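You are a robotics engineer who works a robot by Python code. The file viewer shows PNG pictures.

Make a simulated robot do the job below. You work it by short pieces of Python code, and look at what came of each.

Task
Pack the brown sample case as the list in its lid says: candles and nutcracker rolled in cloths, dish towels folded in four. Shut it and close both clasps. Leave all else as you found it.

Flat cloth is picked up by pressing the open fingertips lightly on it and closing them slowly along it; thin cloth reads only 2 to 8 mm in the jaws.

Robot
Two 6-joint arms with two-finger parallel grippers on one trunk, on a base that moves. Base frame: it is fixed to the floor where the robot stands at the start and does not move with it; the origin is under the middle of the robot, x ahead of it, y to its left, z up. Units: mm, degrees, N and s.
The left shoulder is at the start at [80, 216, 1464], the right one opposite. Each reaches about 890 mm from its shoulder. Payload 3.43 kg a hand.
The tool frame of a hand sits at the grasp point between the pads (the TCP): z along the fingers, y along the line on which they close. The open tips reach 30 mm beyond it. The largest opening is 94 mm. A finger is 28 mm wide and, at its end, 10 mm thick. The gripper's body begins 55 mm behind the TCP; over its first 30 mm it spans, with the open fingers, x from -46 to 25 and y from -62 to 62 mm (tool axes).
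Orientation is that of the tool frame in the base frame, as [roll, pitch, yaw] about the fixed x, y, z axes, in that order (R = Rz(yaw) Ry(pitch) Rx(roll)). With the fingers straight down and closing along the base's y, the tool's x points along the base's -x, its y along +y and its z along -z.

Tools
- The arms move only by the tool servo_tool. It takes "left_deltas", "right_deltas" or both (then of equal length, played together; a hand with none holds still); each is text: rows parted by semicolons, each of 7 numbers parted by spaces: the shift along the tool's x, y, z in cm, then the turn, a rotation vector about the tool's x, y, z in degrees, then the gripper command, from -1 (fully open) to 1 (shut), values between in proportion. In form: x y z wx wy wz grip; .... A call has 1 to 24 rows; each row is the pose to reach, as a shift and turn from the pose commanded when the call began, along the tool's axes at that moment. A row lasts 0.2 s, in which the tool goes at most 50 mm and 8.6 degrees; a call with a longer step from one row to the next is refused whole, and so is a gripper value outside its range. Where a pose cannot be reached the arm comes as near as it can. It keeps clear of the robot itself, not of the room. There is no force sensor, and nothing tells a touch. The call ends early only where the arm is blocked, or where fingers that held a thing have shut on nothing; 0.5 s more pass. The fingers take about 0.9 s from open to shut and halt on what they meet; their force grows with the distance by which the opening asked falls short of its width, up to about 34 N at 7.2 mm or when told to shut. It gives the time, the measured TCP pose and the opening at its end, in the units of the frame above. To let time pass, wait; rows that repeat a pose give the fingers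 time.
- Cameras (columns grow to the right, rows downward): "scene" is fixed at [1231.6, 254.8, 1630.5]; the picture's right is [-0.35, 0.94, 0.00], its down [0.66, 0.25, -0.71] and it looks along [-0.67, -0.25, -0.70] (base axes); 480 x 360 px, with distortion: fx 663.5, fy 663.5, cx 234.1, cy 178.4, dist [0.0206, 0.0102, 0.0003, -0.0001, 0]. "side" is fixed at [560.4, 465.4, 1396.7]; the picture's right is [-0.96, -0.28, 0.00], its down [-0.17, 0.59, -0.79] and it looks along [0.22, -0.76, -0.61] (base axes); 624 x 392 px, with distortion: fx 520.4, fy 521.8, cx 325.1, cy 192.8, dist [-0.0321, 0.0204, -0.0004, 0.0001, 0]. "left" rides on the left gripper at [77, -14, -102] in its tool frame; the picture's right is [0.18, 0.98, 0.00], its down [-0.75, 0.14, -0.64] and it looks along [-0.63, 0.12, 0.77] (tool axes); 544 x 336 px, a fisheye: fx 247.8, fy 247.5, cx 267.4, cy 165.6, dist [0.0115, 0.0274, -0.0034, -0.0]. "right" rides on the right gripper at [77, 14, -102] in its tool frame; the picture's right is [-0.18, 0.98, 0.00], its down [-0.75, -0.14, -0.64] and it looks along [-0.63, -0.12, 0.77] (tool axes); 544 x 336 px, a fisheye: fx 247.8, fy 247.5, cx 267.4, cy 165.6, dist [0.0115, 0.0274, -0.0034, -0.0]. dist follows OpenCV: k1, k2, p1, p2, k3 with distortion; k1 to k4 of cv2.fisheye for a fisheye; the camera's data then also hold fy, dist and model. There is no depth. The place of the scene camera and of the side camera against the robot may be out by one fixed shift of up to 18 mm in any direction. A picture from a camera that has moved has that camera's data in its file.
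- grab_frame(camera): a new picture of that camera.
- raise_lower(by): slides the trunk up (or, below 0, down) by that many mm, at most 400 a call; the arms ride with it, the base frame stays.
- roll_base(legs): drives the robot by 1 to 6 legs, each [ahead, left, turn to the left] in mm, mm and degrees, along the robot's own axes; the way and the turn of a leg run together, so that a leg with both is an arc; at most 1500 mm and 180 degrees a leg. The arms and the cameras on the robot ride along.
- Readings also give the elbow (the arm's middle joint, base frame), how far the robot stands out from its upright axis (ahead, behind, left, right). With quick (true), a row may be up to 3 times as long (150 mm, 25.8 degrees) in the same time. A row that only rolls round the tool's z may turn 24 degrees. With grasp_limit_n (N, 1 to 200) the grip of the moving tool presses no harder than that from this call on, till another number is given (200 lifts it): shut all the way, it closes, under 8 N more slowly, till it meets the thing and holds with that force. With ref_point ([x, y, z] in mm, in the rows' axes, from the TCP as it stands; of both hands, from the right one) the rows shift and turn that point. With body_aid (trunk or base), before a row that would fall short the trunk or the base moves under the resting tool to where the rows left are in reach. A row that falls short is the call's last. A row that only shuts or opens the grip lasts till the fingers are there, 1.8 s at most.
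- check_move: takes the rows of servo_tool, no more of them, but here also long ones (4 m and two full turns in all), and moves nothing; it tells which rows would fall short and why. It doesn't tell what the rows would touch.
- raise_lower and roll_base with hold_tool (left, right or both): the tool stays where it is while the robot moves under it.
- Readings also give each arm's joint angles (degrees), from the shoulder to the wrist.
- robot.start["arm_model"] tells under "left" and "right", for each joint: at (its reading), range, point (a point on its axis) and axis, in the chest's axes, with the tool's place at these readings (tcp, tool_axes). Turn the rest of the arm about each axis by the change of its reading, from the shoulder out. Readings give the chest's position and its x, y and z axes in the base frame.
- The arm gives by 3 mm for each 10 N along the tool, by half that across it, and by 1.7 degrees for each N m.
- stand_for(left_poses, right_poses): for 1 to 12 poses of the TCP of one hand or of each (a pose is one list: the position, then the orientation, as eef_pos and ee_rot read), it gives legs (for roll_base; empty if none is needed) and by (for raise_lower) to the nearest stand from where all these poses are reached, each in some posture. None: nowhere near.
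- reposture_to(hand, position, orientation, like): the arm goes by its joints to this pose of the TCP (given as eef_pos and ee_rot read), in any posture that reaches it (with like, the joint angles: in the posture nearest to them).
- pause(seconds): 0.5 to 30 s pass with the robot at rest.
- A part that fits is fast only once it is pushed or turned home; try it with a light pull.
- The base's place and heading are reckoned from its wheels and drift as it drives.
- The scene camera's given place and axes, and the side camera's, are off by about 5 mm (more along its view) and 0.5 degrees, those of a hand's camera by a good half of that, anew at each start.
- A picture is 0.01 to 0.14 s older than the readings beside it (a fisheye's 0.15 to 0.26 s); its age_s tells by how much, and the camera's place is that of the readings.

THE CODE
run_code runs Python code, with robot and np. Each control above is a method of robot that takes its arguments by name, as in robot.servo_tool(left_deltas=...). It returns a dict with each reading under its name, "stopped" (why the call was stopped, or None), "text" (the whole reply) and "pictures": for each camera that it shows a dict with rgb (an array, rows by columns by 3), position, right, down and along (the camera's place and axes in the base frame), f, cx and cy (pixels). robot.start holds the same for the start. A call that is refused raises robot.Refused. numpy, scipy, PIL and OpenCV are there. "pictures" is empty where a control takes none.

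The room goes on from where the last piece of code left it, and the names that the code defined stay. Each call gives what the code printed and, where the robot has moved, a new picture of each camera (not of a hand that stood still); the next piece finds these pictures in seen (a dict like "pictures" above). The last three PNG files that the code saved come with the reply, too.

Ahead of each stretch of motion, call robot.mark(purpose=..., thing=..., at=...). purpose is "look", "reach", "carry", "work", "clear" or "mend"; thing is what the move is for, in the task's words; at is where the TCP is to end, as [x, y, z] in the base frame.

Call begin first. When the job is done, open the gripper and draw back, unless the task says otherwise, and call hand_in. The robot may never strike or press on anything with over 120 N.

Request:
begin()

```text
The code runs in /workdir/runs/start0.
time_s: 0.0
left_eef_pos: [560.4, 152.3, 990.9]
left_ee_rot: [180.0, 0.0, -180.0]
left_width: 94.0
left_joint angles: [-7.5, 21.8, 0.0, 84.6, 0.0, -106.4, 7.5]
left_elbow: [248.0, 194.0, 1142.0]
right_eef_pos: [481.0, -198.2, 1007.1]
right_ee_rot: [180.0, 0.0, 180.0]
right_width: 94.0
right_joint angles: [-2.5, 9.6, 0.0, 105.1, 0.0, -114.7, 2.5]
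right_elbow: [177.0, -210.9, 1113.0]
trunk travel left (down, up): [-796.0, 44.0]
robot x, y, heading: [2.1, 1.7, 0.1]
stands out: [610.0, 390.0, 370.0, 360.0]
chest position: [0.3, 0.0, 1464.2]
chest axes: [[1.0, 0.0, -0.0002], [0.0, 1.0, 0.0], [0.0002, 0.0, 1.0]]
at 0 s; pictures: scene, right, left, side
```

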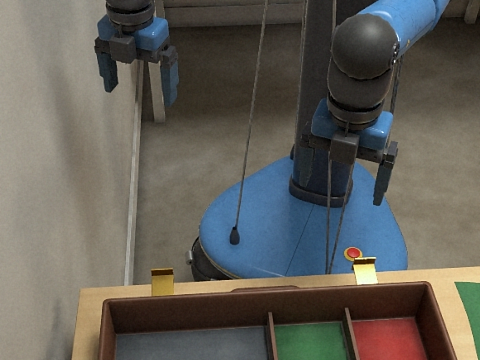

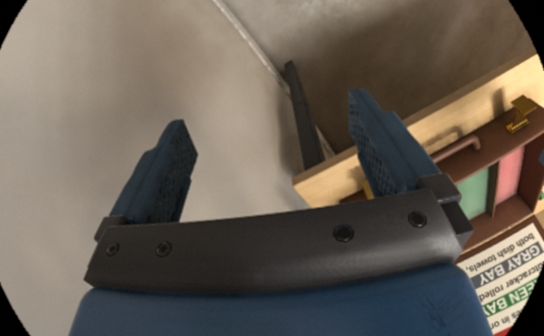

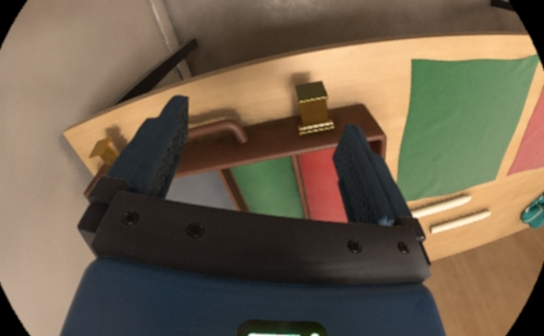

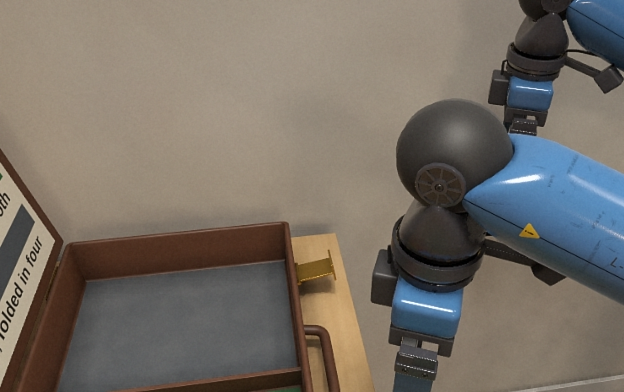

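```python
import numpy as np, cv2, json
from PIL import Image
s=robot.start
for k,v in s.items():
    if k not in('pictures','text'): print(k,v)
for k,p in s['pictures'].items():
    print(k,{a:(b if a!='rgb' else b.shape) for a,b in p.items()})
def save(img,name,sc=1,rot=0):
    im=Image.fromarray(img)
    if rot: im=im.rotate(rot,expand=True)
    im=im.resize((int(im.width*sc),int(im.height*sc)),Image.LANCZOS); im.save(name)
save(s['pictures']['left']['rgb'],'l.png',2.5,180)
save(s['pictures']['right']['rgb'],'r.png',2.5,180)
save(s['pictures']['side']['rgb'],'s.png',2)
print([m for m in dir(robot) if not m.startswith('_')])
```

```text
stopped None
time_s 0.0
left_eef_pos [560.4, 152.3, 990.9]
left_ee_rot [180.0, 0.0, -180.0]
left_width 94.0
left_joint angles [-7.5, 21.8, 0.0, 84.6, 0.0, -106.4, 7.5]
left_elbow [248.0, 194.0, 1142.0]
right_eef_pos [481.0, -198.2, 1007.1]
right_ee_rot [180.0, 0.0, 180.0]
right_width 94.0
right_joint angles [-2.5, 9.6, 0.0, 105.1, 0.0, -114.7, 2.5]
right_elbow [177.0, -210.9, 1113.0]
trunk travel left (down, up) [-796.0, 44.0]
robot x, y, heading [2.1, 1.7, 0.1]
stands out [610.0, 390.0, 370.0, 360.0]
chest position [0.3, 0.0, 1464.2]
chest axes [[1.0, 0.0, -0.0002], [0.0, 1.0, 0.0], [0.0002, 0.0, 1.0]]
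arm_model {'left': {'at': [-7.5, 21.83, 0.0, 84.62, 0.02, -106.43, 7.49], 'range': [[-107.0, 107.0], [-66.0, 124.0], [0.0, 0.0], [2.0, 147.0], [-164.0, 164.0], [-115.0, 115.0], [-172.0, 172.0]], 'point': [[79.6, 215.6, 102.1], [79.7, 215.6, 0.2], [119.8, 210.4, -100.7], [247.4, 193.6, -322.4], [354.5, 179.5, -329.1], [559.8, 152.4, -267.9], [559.8, 152.4, -337.9]], 'axis': [[-0.0002, 0.0, 1.0], [-0.1305, -0.9914, 0.0], [0.0, 0.0, 0.0], [-0.1305, -0.9914, 0.0], [-0.9508, 0.1252, -0.2834], [-0.1307, -0.9914, 0.0004], [-0.0006, 0.0004, 1.0]], 'slides': [False, False, False, False, False, False, False], 'tcp': [559.9, 152.3, -472.9], 'tool_axes': [[-1.0, 0.0002, -0.0006], [0.0002, 1.0, -0.0004], [0.0006, -0.0004, -1.0]]}, 'right': {'at': [-2.5, 9.65, 0.0, 105.06, -0.01, -114.72, 2.49], 'range': [[-107.0, 107.0], [-66.0, 124.0], [0.0, 0.0], [2.0, 147.0], [-164.0, 164.0], [-115.0, 115.0], [-172.0, 172.0]], 'point': [[79.6, -215.6, 102.1], [79.7, -215.6, 0.2], [97.9, -214.8, -107.0], [176.9, -211.4, -350.9], [284.6, -206.7, -342.0], [480.5, -198.1, -251.7], [480.5, -198.1, -321.7]], 'axis': [[0.0002, 0.0, -1.0], [0.0436, -0.999, 0.0], [0.0, 0.0, 0.0], [0.0436, -0.999, 0.0], [0.9075, 0.0396, 0.4182], [0.0436, -0.999, 0.0001], [0.0001, -0.0001, -1.0]], 'slides': [False, False, False, False, False, False, False], 'tcp': [480.5, -198.1, -456.7], 'tool_axes': [[-1.0, -0.0002, -0.0001], [-0.0002, 1.0, -0.0001], [0.0001, -0.0001, -1.0]]}}
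scene {'position': array([1231.6,  254.8, 1630.5]), 'right': array([-0.3521,  0.936 ,  0.    ]), 'down': array([ 0.6568,  0.247 , -0.7125]), 'along': array([-0.6668, -0.2508, -0.7017]), 'f': 663.5, 'cx': 234.1, 'cy': 178.4, 'fy': 663.5, 'dist': array([ 0.0206,  0.0102,  0.0003, -0.0001,  0.    ]), 'model': 'radial', 'age_s': 0.083, 'rgb': (360, 480, 3)}
right {'position': array([ 404.2, -183. , 1109. ]), 'right': array([ 1.834e-01,  9.830e-01, -9.000e-04]), 'down': array([ 0.7548, -0.1403,  0.6408]), 'along': array([ 0.6298, -0.1183, -0.7678]), 'f': 247.8, 'cx': 267.4, 'cy': 165.6, 'fy': 247.5, 'dist': array([ 0.0115,  0.0274, -0.0034, -0.    ]), 'model': 'fisheye', 'age_s': 0.223, 'rgb': (336, 544, 3)}
left {'position': array([ 482.9,  137.6, 1092.7]), 'right': array([-1.843e-01,  9.829e-01, -4.000e-04]), 'down': array([0.7543, 0.1417, 0.641 ]), 'along': array([ 0.6301,  0.1177, -0.7675]), 'f': 247.8, 'cx': 267.4, 'cy': 165.6, 'fy': 247.5, 'dist': array([ 0.0115,  0.0274, -0.0034, -0.    ]), 'model': 'fisheye', 'age_s': 0.183, 'rgb': (336, 544, 3)}
side {'position': array([ 560.4,  465.4, 1396.7]), 'right': array([-0.96, -0.28,  0.  ]), 'down': array([-0.1712,  0.587 , -0.7913]), 'along': array([ 0.2216, -0.7596, -0.6115]), 'f': 520.4, 'cx': 325.1, 'cy': 192.8, 'fy': 521.8, 'dist': array([-0.0321,  0.0204, -0.0004,  0.0001,  0.    ]), 'model': 'radial', 'age_s': 0.073, 'rgb': (392, 624, 3)}
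['Refused', 'start']
at 0 s; pictures: l.png, r.png, s.png
```

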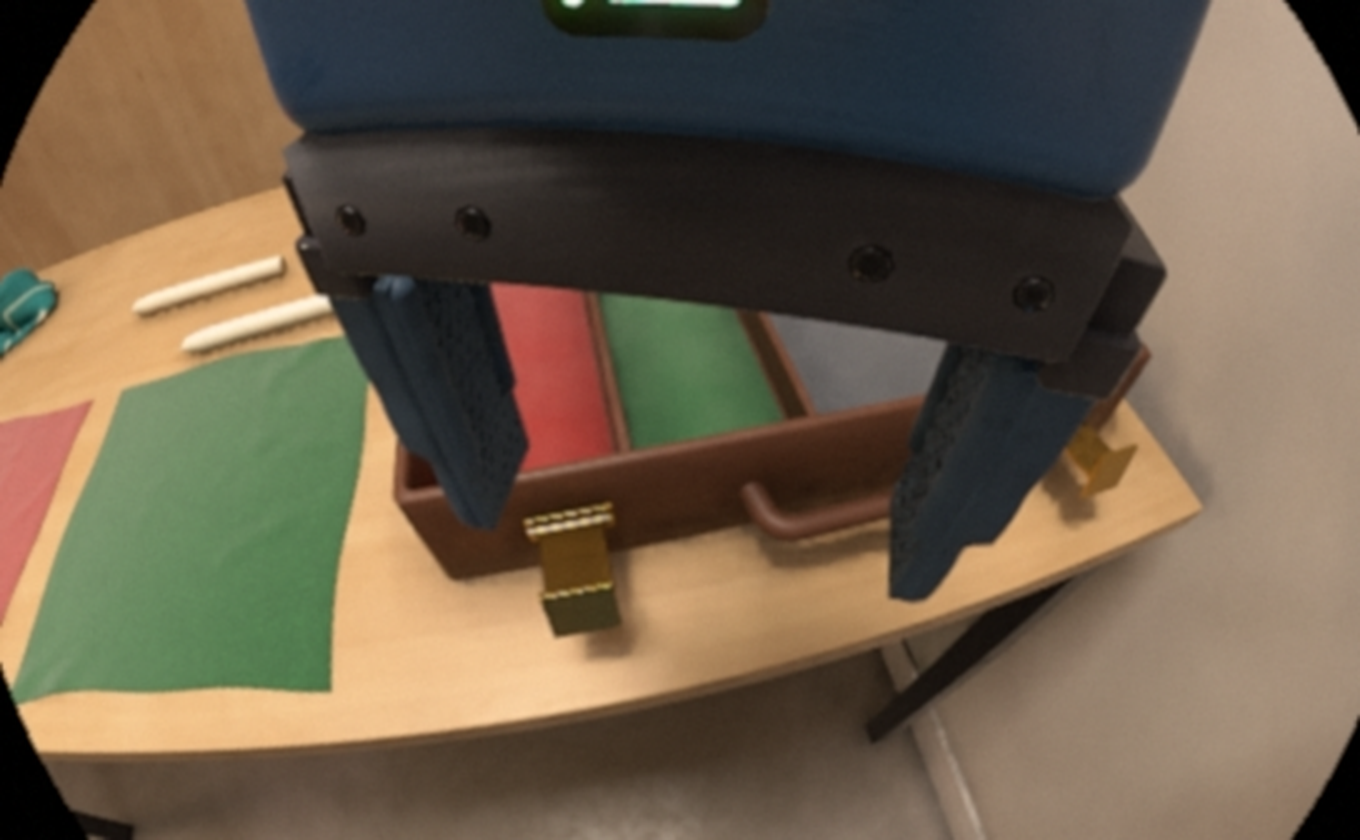

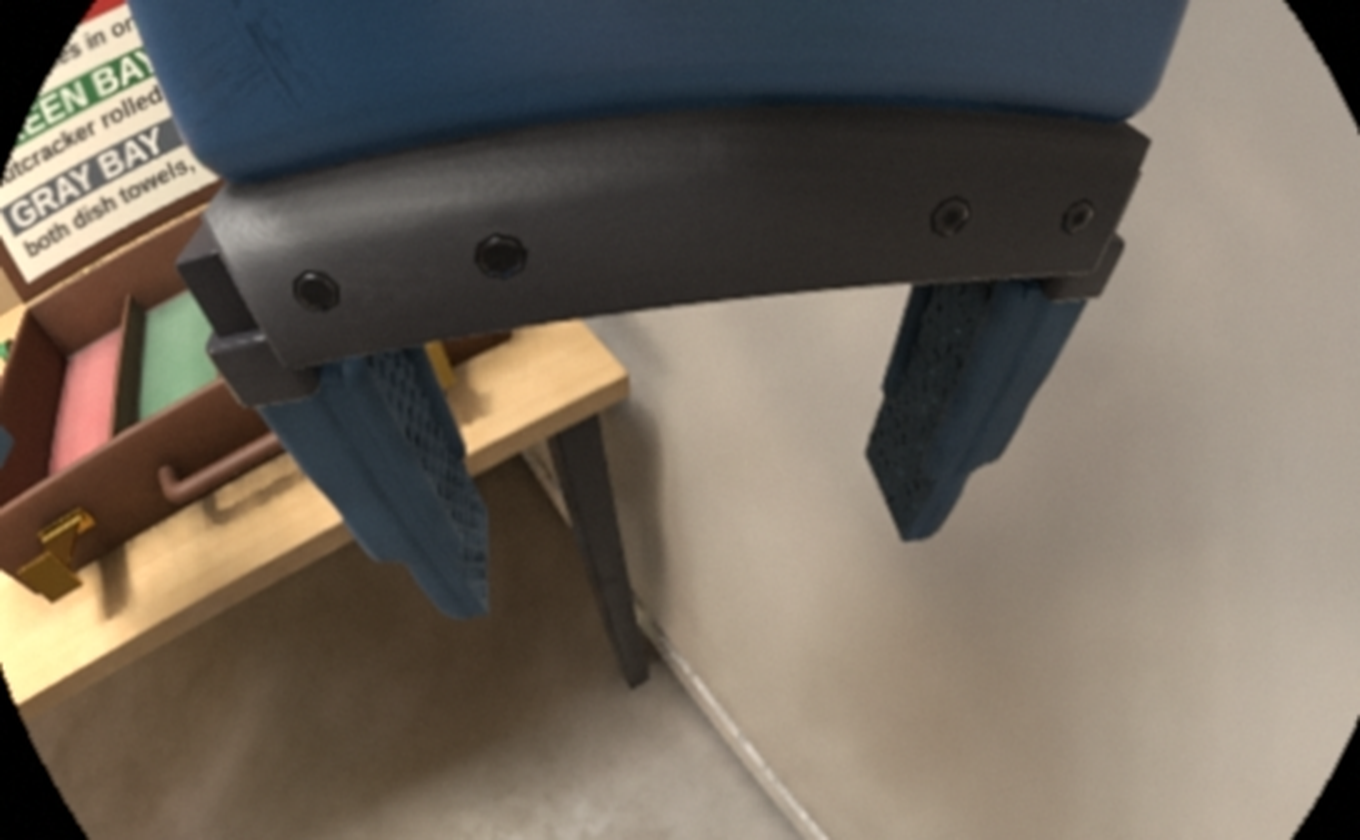

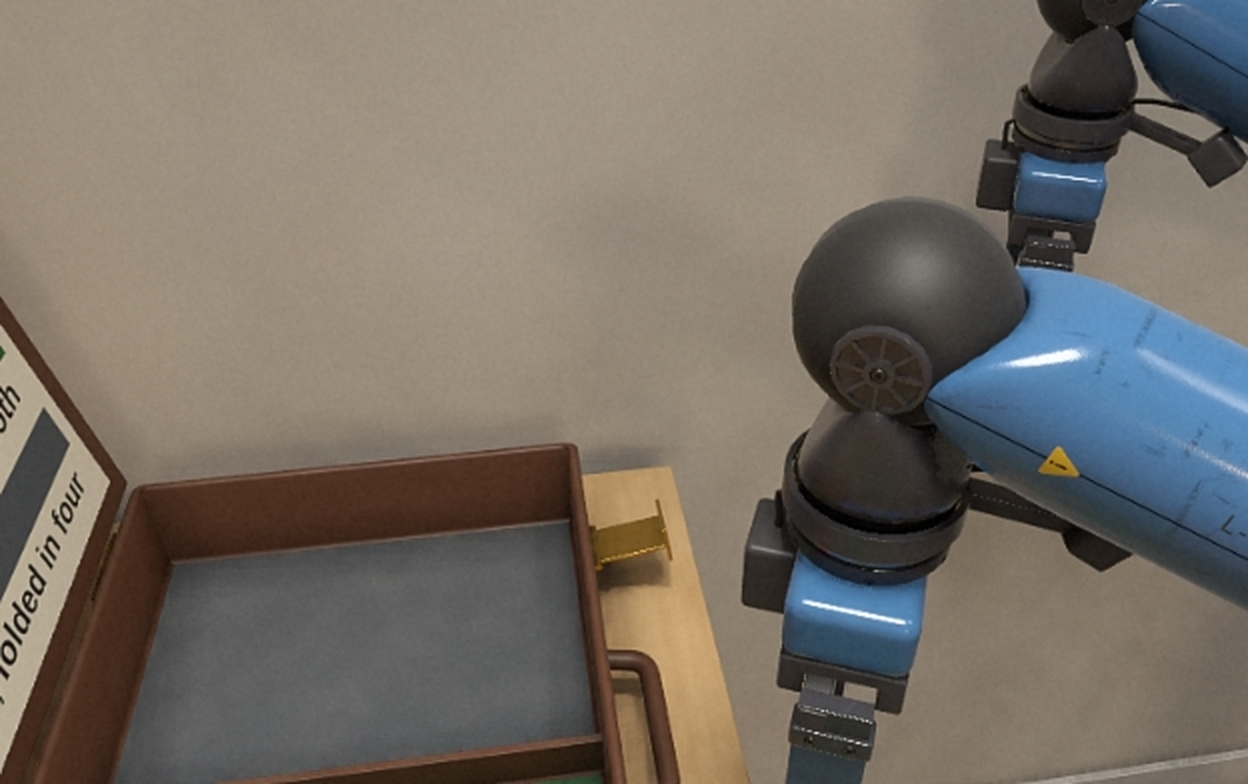

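```python
from scipy.spatial.transform import Rotation as Rot
def Kof(p): return np.array([[p['f'],0,p['cx']],[0,p.get('fy',p['f']),p['cy']],[0,0,1.]])
def Rc(p): return np.array([p['right'],p['down'],p['along']],float)
def ray(p,u,v):
    pt=np.array([[[u,v]]],float)
    if p['model']=='fisheye': n=cv2.fisheye.undistortPoints(pt,Kof(p),np.array(p['dist'],float).reshape(4,1))[0,0]
    else: n=cv2.undistortPoints(pt,Kof(p),np.array(p['dist'],float))[0,0]
    d=Rc(p).T@np.array([n[0],n[1],1]); return d/np.linalg.norm(d)
def ray(p,u,v):
    if p['model']=='fisheye':
        x=(u-p['cx'])/p['f']; y=(v-p['cy'])/p['fy']; td=np.hypot(x,y); k=p['dist']; t=td
        for _ in range(20):
            f=t*(1+k[0]*t**2+k[1]*t**4+k[2]*t**6+k[3]*t**8)-td
            t-=f/(1+3*k[0]*t**2+5*k[1]*t**4+7*k[2]*t**6+9*k[3]*t**8)
        c=np.array([x/max(td,1e-9)*np.sin(t),y/max(td,1e-9)*np.sin(t),np.cos(t)])
    else:
        n=cv2.undistortPoints(np.array([[[u,v]]],float),Kof(p),np.array(p['dist'],float))[0,0]; c=np.array([n[0],n[1],1])
    d=Rc(p).T@c; return d/np.linalg.norm(d)
def proj(p,P):
    P=np.atleast_2d(np.array(P,float)); c=(P-p['position'])@Rc(p).T
    if p['model']=='fisheye':
        r=np.hypot(c[:,0],c[:,1]); t=np.arctan2(r,c[:,2]); k=p['dist']
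        td=t*(1+k[0]*t**2+k[1]*t**4+k[2]*t**6+k[3]*t**8); r=np.maximum(r,1e-9)
        return np.stack([p['cx']+p['f']*td*c[:,0]/r,p['cy']+p['fy']*td*c[:,1]/r],1)
    x=c[:,0]/c[:,2]; y=c[:,1]/c[:,2]; k=p['dist']; r2=x*x+y*y; g=1+k[0]*r2+k[1]*r2**2+k[4]*r2**3
    xd=x*g+2*k[2]*x*y+k[3]*(r2+2*x*x); yd=y*g+k[2]*(r2+2*y*y)+2*k[3]*x*y
    return np.stack([p['cx']+p['f']*xd,p['cy']+p['fy']*yd],1)
def onz(p,u,v,z):
    d=ray(p,u,v); return p['position']+d*(z-p['position'][2])/d[2]
def tri(*obs):
    A=np.zeros((3,3)); b=np.zeros(3)
    for p,u,v in obs:
        d=ray(p,u,v); M=np.eye(3)-np.outer(d,d); A+=M; b+=M@p['position']
    X=np.linalg.solve(A,b)
    return X.round(1),[np.round(proj(p,X)[0]-[u,v],1).tolist() for p,u,v in obs]
def crop(p,name,box,sc=4,grid=10):
    img=p['rgb'] if isinstance(p,dict) else p
    x0,y0,x1,y1=box
    im=cv2.resize(img[y0:y1,x0:x1],None,fx=sc,fy=sc,interpolation=cv2.INTER_CUBIC)
    im=np.ascontiguousarray(im)
    if grid:
        for x in range((x0//grid+1)*grid,x1,grid):
            X=int((x-x0+.5)*sc); cv2.line(im,(X,0),(X,6),(255,255,0),1)
            if x%(2*grid)==0: cv2.putText(im,str(x),(X-12,18),0,0.4,(255,255,0),1)
        for y in range((y0//grid+1)*grid,y1,grid):
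            Y=int((y-y0+.5)*sc); cv2.line(im,(0,Y),(6,Y),(255,255,0),1)
            if y%(2*grid)==0: cv2.putText(im,str(y),(8,Y+4),0,0.4,(255,255,0),1)
    Image.fromarray(im).save(name)
P0=s['pictures']
crop(P0['scene'],'a.png',(60,230,480,360),3)
crop(P0['side'],'b.png',(0,180,400,392),3)
crop(P0['left'],'c.png',(0,0,544,336),2.5)
```

```text
at 0 s; pictures: a.png, b.png, c.png
```

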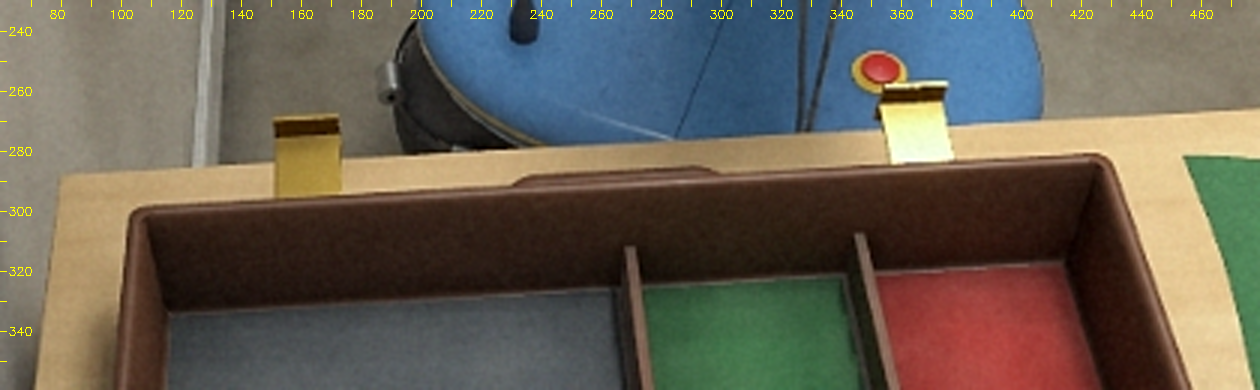

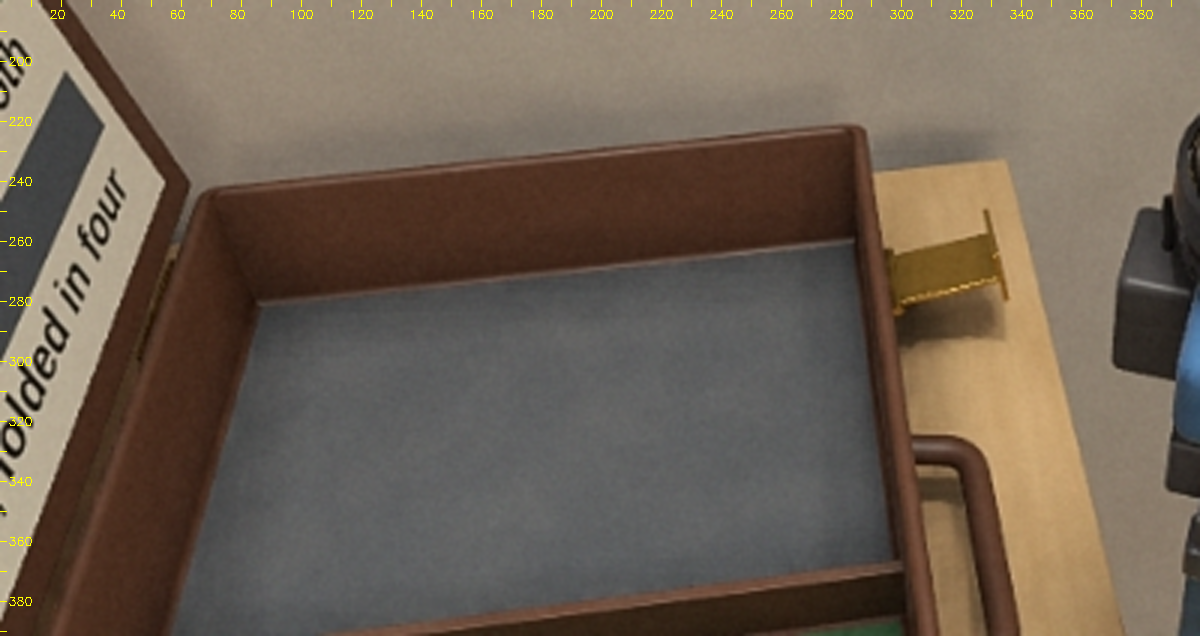

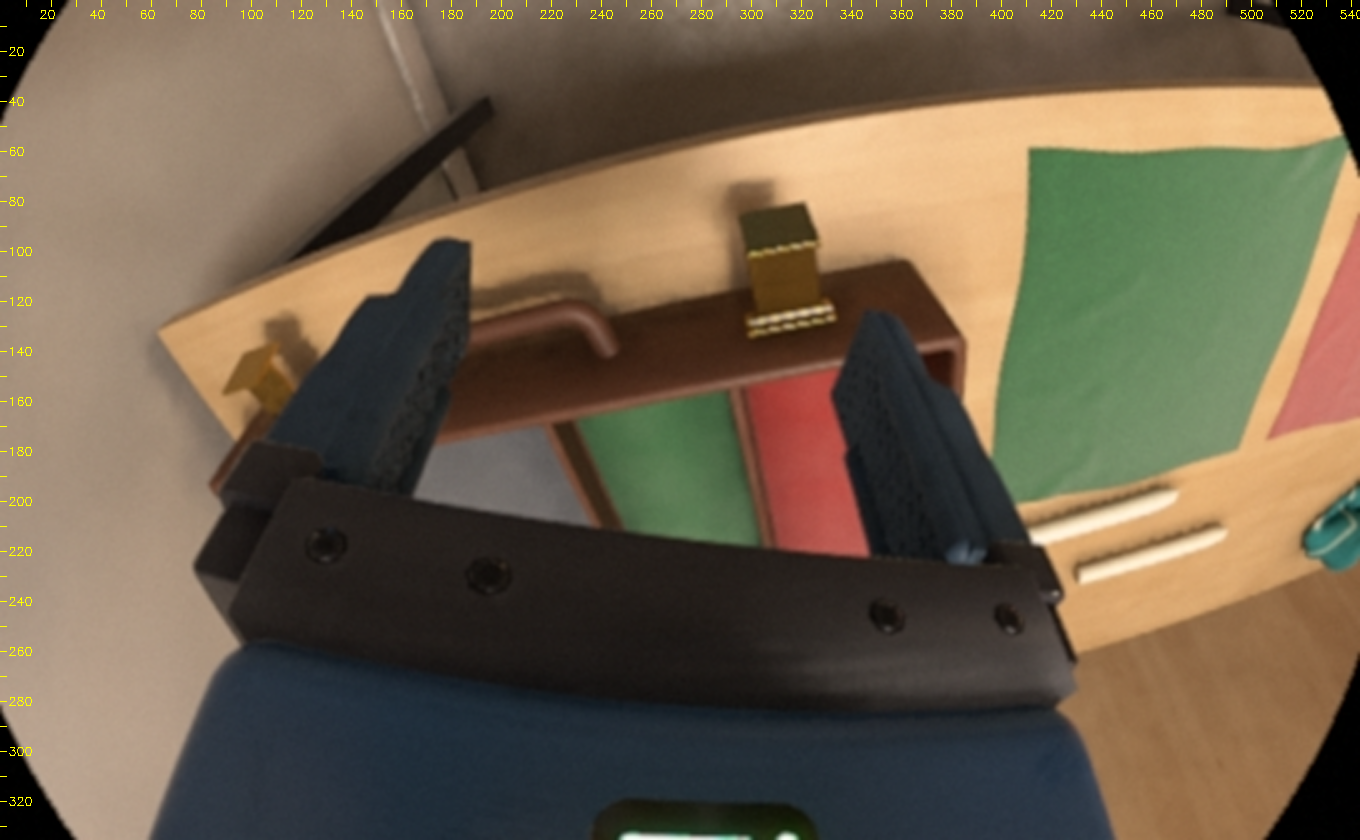

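```python
sc,sd,L,R=P0['scene'],P0['side'],P0['left'],P0['right']
print('table corner',tri((sc,80,288),(sd,334.5,233),(L,63,133),(R,544-627/2.5,336-372/2.5)))
print('table corner',tri((sc,80,288),(sd,334.5,233)))
print('table corner',tri((L,63,133),(R,544-627/2.5,336-372/2.5)))
print('case FR top',tri((sc,104,299),(sd,287,222),(L,84,193)))
print('case FL top',tri((sc,428,282),(L,385,136)))
print('case floor FR',tri((sc,115,334),(sd,284,259.5)))
print('green corner',tri((sc,454,282),(L,411,59)))
print('clasp R tip',tri((sc,173,268),(sd,332,258)), tri((sc,151,269),(sd,328,250)))
```

```text
table corner (array([ 734. , -194.8,  779.6]), [[-2.7, -2.1], [0.9, 0.2], [2.5, 1.0], [0.4, -0.6]])
table corner (array([ 735.7, -189.9,  781.6]), [[-0.7, -1.1], [-0.7, 1.0]])
table corner (array([ 729. , -195.5,  785. ]), [[-0.1, 0.3], [-0.0, -0.4]])
case FR top (array([ 787.7, -109.9,  862.2]), [[-2.6, -1.6], [1.6, 0.5], [2.8, 1.0]])
case FL top (array([601.9, 308.3, 859.6]), [[-3.1, 1.0], [3.7, 0.2]])
case floor FR (array([795.1, -95.7, 790.6]), [[-0.6, -1.0], [-0.7, 0.9]])
green corner (array([514.5, 354.3, 771.1]), [[-2.1, 0.9], [2.5, -0.1]])
clasp R tip (array([702.6, -42.5, 865.1]), [[-2.3, -3.9], [-2.9, 3.7]]) (array([713.6, -70.8, 856.8]), [[-0.7, -1.1], [-0.8, 1.1]])
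at 0 s; pictures: none, as the robot has not moved
```

```python
TH=np.radians(24.0)
def tf(th):
    return np.array([np.cos(th),np.sin(th),0]),np.array([-np.sin(th),np.cos(th),0])
U,V=tf(TH); Z=np.array([0,0,1.])
def W(u,v,z): return U*u+V*v+Z*z
def T(P): P=np.array(P,float); return np.array([P@U,P@V,P[2]])
def top(p,name,z,ur,vr,res=1.0,grid=50,ret=False):
    us=np.arange(ur[1],ur[0],-res); vs=np.arange(vr[1],vr[0],-res)
    uu,vv=np.meshgrid(us,vs,indexing='ij')
    P=uu[...,None]*U+vv[...,None]*V+z*Z
    q=proj(p,P.reshape(-1,3)).reshape(len(us),len(vs),2).astype(np.float32)
    if p['model']!='fisheye':
        c=(P-p['position'])@np.array(p['along']); q[c<1]=-100
    im=cv2.remap(p['rgb'],q[...,0],q[...,1],cv2.INTER_CUBIC)
    raw=im.copy()
    if grid:
        ov=im.copy()
        for u in np.arange(np.ceil(ur[0]/grid)*grid,ur[1],grid):
            y=int(round((ur[1]-u)/res)); cv2.line(ov,(0,y),(im.shape[1],y),(0,255,255),1); cv2.putText(im,str(int(u)),(2,y-2),0,0.4,(255,255,0),1); cv2.putText(ov,str(int(u)),(2,y-2),0,0.4,(255,255,0),1)
        for v in np.arange(np.ceil(vr[0]/grid)*grid,vr[1],grid):
            x=int(round((vr[1]-v)/res)); cv2.line(ov,(x,0),(x,im.shape[0]),(0,255,255),1); cv2.putText(im,str(int(v)),(x+2,12),0,0.4,(255,255,0),1); cv2.putText(ov,str(int(v)),(x+2,12),0,0.4,(255,255,0),1)
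        im=cv2.addWeighted(im,0.75,ov,0.25,0)
    if name: Image.fromarray(im).save(name)
    if ret: return raw
top(L,'a.png',780,(450,1300),(-600,900),1.1)
top(R,'b.png',780,(450,1300),(-600,900),1.1)
top(sc,'c.png',780,(450,1000),(-600,300),0.8)
```

```text
at 0 s; pictures: a.png, b.png, c.png
```

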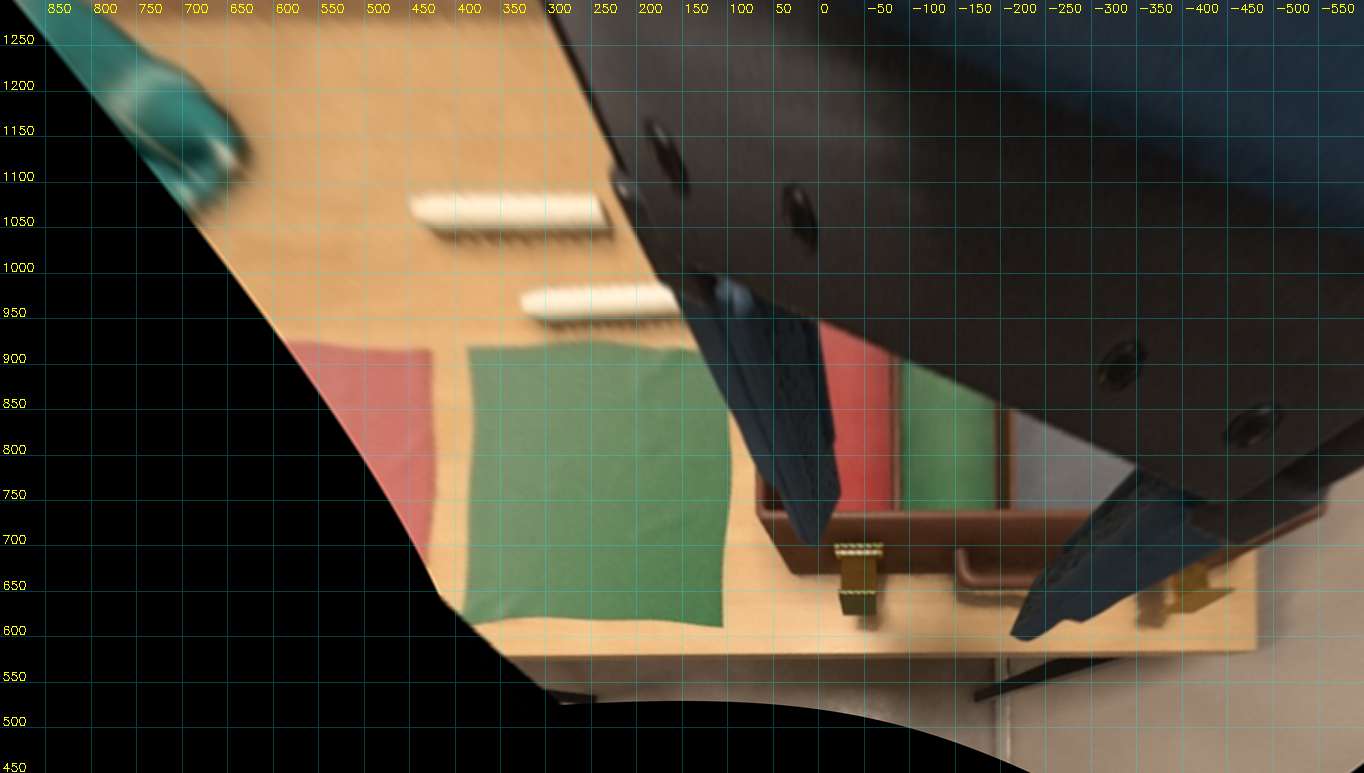

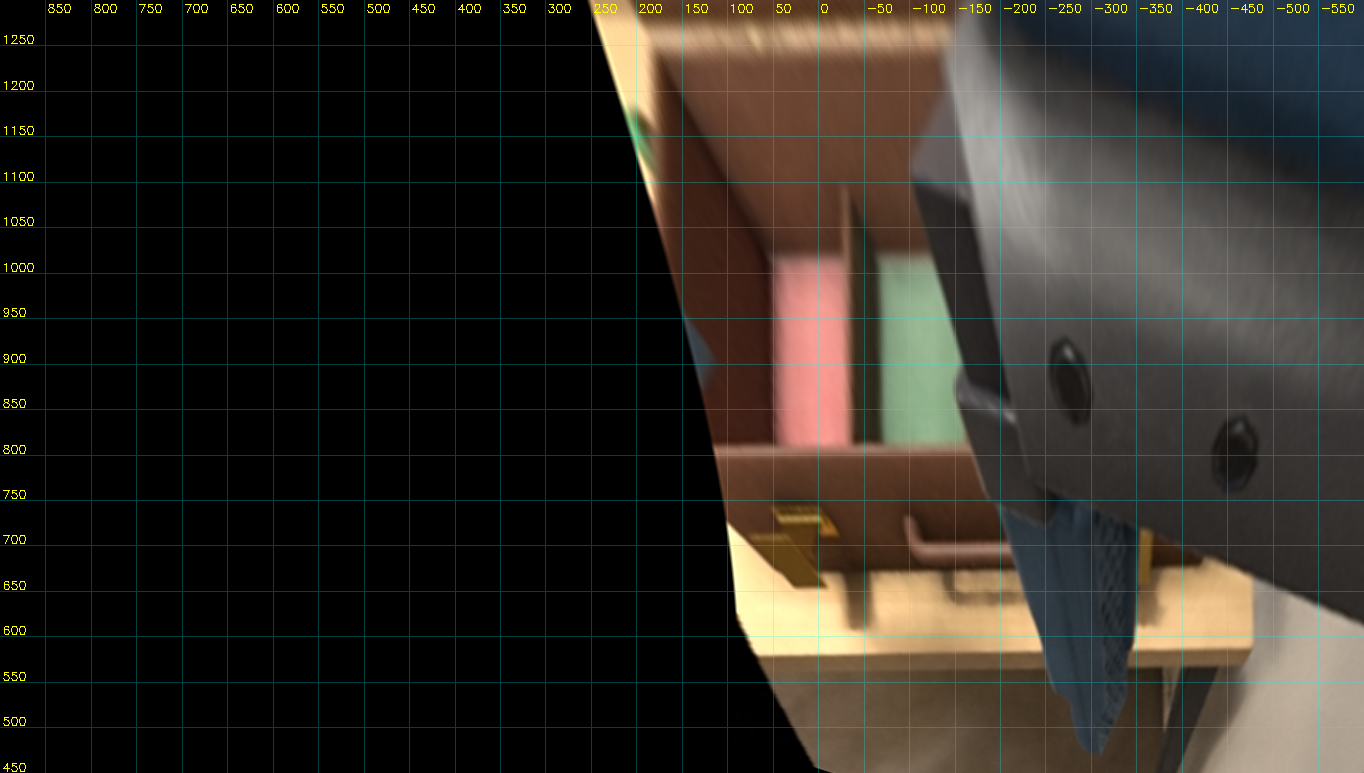

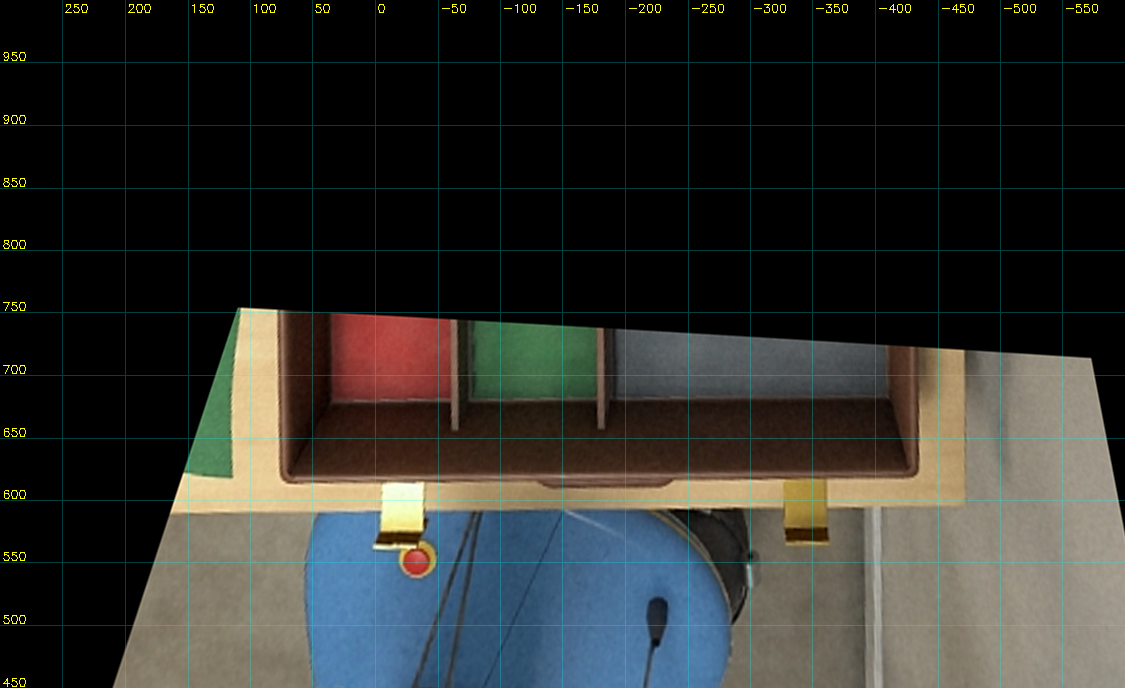

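```python
from scipy.spatial.transform import Slerp
from scipy.optimize import least_squares
AM=s['arm_model']; IDX=[0,1,3,4,5,6]
def fk(hand,q,pts=False):
    m=AM[hand]; Rm=np.eye(3); t=np.zeros(3); out=[]
    for i in range(7):
        a=np.array(m['axis'][i],float); p=np.array(m['point'][i],float)
        out.append(Rm@p+t)
        if i==2: continue
        Ri=Rot.from_rotvec(a/np.linalg.norm(a)*np.radians(q[i]-m['at'][i])).as_matrix()
        t=t+Rm@(p-Ri@p); Rm=Rm@Ri
    P=Rm@np.array(m['tcp'])+t; Q=Rm@np.array(m['tool_axes']).T
    return (P,Q,np.array(out)) if pts else (P,Q)
def ik(hand,P,Q,chest,head,q0):
    C=Rot.from_euler('z',head,degrees=True).as_matrix()
    Pc=C.T@(np.array(P)-chest); Qc=C.T@Q; rg=np.array(AM[hand]['range'])[IDX]
    def full(x): q=np.zeros(7); q[IDX]=x; return q
    def f(x):
        p,r=fk(hand,full(x)); return np.r_[p-Pc,300*Rot.from_matrix(r@Qc.T).as_rotvec()]
    x0=np.clip(np.array(q0,float)[IDX],rg[:,0]+.01,rg[:,1]-.01)
    r=least_squares(f,x0,bounds=(rg[:,0],rg[:,1]),xtol=1e-4,ftol=1e-6)
    return full(r.x).round(1),round(float(np.linalg.norm(r.fun)),1)
R0=np.diag([-1.,1,-1])
def ori(yaw=0,tilt=0,side=0):
    # yaw against the table's axes; tilt: fingers point ahead (of the hand); side: fingers point to the hand's left
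    return Rot.from_euler('z',np.degrees(TH)+yaw,degrees=True).as_matrix()@Rot.from_euler('y',-tilt,degrees=True).as_matrix()@Rot.from_euler('x',side,degrees=True).as_matrix()@R0
last=dict(s); CMD={}; GR={'left':-1.,'right':-1.}
def meas(h,r=None):
    r=r or last
    return np.array(r[h+'_eef_pos'],float),Rot.from_euler('xyz',r[h+'_ee_rot'],degrees=True).as_matrix()
def sync(hs=('left','right')):
    for h in hs: CMD[h]=meas(h)
sync()
def upd(r):
    for k,v in r.items():
        if k!='pictures': last[k]=v
def status():
    for h in('left','right'):
        p,q=meas(h); print(h,'T',T(p).round(1),'cmd',T(CMD[h][0]).round(1),'rot err',np.degrees(Rot.from_matrix(q@CMD[h][1].T).magnitude()).round(1),'w',last[h+'_width'],'q',last[h+'_joint angles'])
    b=last['robot x, y, heading']; print('base T',T([b[0],b[1],0])[:2].round(1),'head',b[2],'chest z',last['chest position'][2],'t',last['time_s'],'stopped',last['stopped'])
def dense(h,wps,step=40,astep=7.5,start=None):
    # wps: (pos, R or None, grip or None[, step]) -> list of rows
    p,q=start or CMD[h]; g=GR[h]; rows=[]
    for w in wps:
        p1=np.array(w[0],float) if w[0] is not None else p; q1=w[1] if len(w)>1 and w[1] is not None else q; g1=w[2] if len(w)>2 and w[2] is not None else g
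        st=w[3] if len(w)>3 else step
        ang=np.degrees(Rot.from_matrix(q1@q.T).magnitude())
        n=-st if st<0 else max(1,int(np.ceil(np.linalg.norm(p1-p)/st-1e-6)),int(np.ceil(ang/astep-1e-6)))
        rv=Rot.from_matrix(q1@q.T).as_rotvec()
        for i in range(1,n+1):
            a=i/n; rows.append((p+(p1-p)*a,Rot.from_rotvec(rv*a).as_matrix()@q,g+(g1-g)*a))
        p,q,g=p1,q1,g1
    return rows
def txt(h,rows):
    p0,q0=CMD[h]; o=[]
    for p,q,g in rows:
        d=q0.T@(p-p0)/10; w=np.degrees(Rot.from_matrix(q0.T@q).as_rotvec())
        o.append(' '.join('%.3f'%x for x in [*d,*w,np.clip(g,-1,1)]))
    return '; '.join(o)
def play(left=None,right=None,**kw):
    rs={h:list(r) for h,r in(('left',left),('right',right)) if r}
    n=max(len(r) for r in rs.values())
    for h in rs: rs[h]+= [rs[h][-1]]*(n-len(rs[h]))
    k=int(np.ceil(n/24)); m=int(np.ceil(n/k))
    for i in range(0,n,m):
        r=robot.servo_tool(**{h+'_deltas':txt(h,rs[h][i:i+m]) for h in rs},**kw); upd(r)
        for h in rs:
            e=rs[h][i:i+m][-1]; CMD[h]=(e[0],e[1]); GR[h]=e[2]
        if r['stopped']:
            print('STOPPED',r['stopped'],'\n',r['text']); sync(list(rs)); return r
    return r
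def go(left=None,right=None,step=40,**kw):
    return play(dense('left',left,step) if left else None,dense('right',right,step) if right else None,**kw)
def chk(h,rows,chest=None,head=None,q=None,every=1,verbose=True):
    chest=np.array(last['chest position']) if chest is None else chest; head=last['robot x, y, heading'][2] if head is None else head
    q=last[h+'_joint angles'] if q is None else q; worst=0
    for i,(p,r,g) in enumerate(rows):
        if i%every and i!=len(rows)-1: continue
        q,e=ik(h,p,r,chest,head,q); worst=max(worst,e)
        if verbose or e>1: print(h,i,T(p).round(0),q,e)
    return worst
def grip(w): return 1-2*w/94
# reach map, fingers down, left arm
for cz in(1464,1380,1300,1220):
  for tilt in (0,20,40):
    ok=[x for x in range(150,950,25) if ik('left',[x,216,810],Rot.from_euler('y',-tilt,degrees=True).as_matrix()@R0,np.array([0,0,cz]),0,s['left_joint angles'])[1]<1]
    print(cz,tilt,min(ok),max(ok))
```

```text
1464 0 150 575
1464 20 150 650
1464 40 150 675
1380 0 150 650
1380 20 150 700
1380 40 150 750
1300 0 150 700
1300 20 150 750
1300 40 200 800
1220 0 600 725
1220 20 325 775
1220 40 300 825
at 0 s; pictures: none, as the robot has not moved
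```

```python
print(onz(sc,322,200,300),onz(sc,353,253,300),onz(sc,200,232,300),onz(sc,407,255,300))
wl=[([600,230,1170],ori(-24+10,20),-1)]; wr=[([560,-170,1130],ori(-24+5,40),-1)]
print(chk('left',dense('left',wl),every=3),chk('right',dense('right',wr),every=3))
```

```text
[-38.65325872  36.73118703 300.        ] [114.95962772 160.36311758 300.        ] [ 187.75317357 -234.02321767  300.        ] [ 72.68157527 290.70430406 300.        ]
left 0 [ 587.  -78. 1027.] [  -6.    22.     0.    90.8   -0.9 -108.9    7.6] 0.0
left 3 [ 628.  -45. 1134.] [  -1.4   25.7    0.   104.6   -3.1 -114.5    7.6] 0.0
left 4 [ 642.  -34. 1170.] [   0.2   27.7    0.   107.5   -3.7 -115.     7.6] 3.3
right 0 [ 373. -378. 1028.] [  -2.9    9.1    0.   109.4   -0.  -111.8    2.2] 0.0
right 3 [ 415. -381. 1089.] [  -4.6    8.     0.   119.    -0.2 -100.4    1.3] 0.0
right 5 [ 442. -383. 1130.] [ -5.5   7.5   0.  122.8  -0.4 -90.3   0.4] 0.0
3.3 0
at 0 s; pictures: none, as the robot has not moved
```

```python
robot.mark(purpose='look',thing='the list in the lid and the things on the table',at=[600,230,1170])
wl=[([600,230,1170],ori(-24+18,24),-1)]; wr=[([560,-170,1130],ori(-24+5,45),-1)]
r=go(wl,wr); status()
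S1=r['pictures']; print(S1.keys())
save(S1['right']['rgb'],'r.png',2.5,180); save(S1['left']['rgb'],'l.png',2.5,180)
```

```text
left T [ 641.6  -33.3 1170.2] cmd [ 641.7  -33.9 1170. ] rot err 0.2 w 94.0 q [-1.4, 26.2, 0.0, 109.7, -8.3, -112.9, 14.5]
right T [ 442.7 -382.4 1130.7] cmd [ 442.4 -383.1 1130. ] rot err 0.1 w 94.0 q [-5.8, 4.6, 0.0, 124.1, -0.6, -83.7, 0.8]
base T [2.6 0.7] head 0.1 chest z 1464.3 t 1.9 stopped None
dict_keys([])
Traceback (most recent call last):
  File "code7", line 6, in <module>
    save(S1['right']['rgb'],'r.png',2.5,180); save(S1['left']['rgb'],'l.png',2.5,180)
         ~~^^^^^^^^^
KeyError: 'right'
at 2 s; pictures: scene, right, left, side
```

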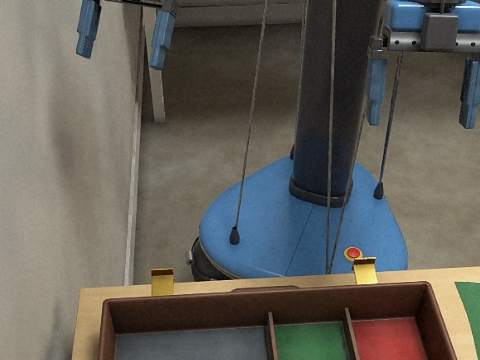

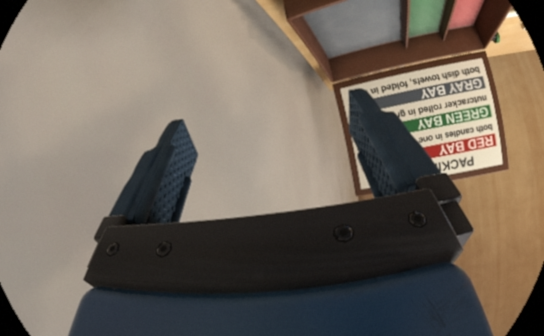

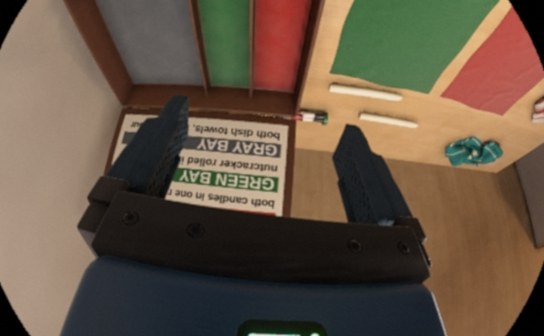

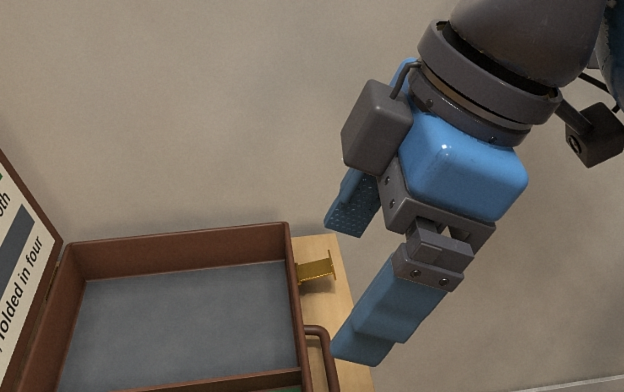

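```python
S1=dict(seen)
save(S1['right']['rgb'][0:220,290:544],'r.png',5,180); save(S1['left']['rgb'],'l.png',2.5,180)
top(S1['left'],'a.png',780,(550,1400),(-500,1200),1.2)
```

```text
at 2 s; pictures: r.png, l.png, a.png
```

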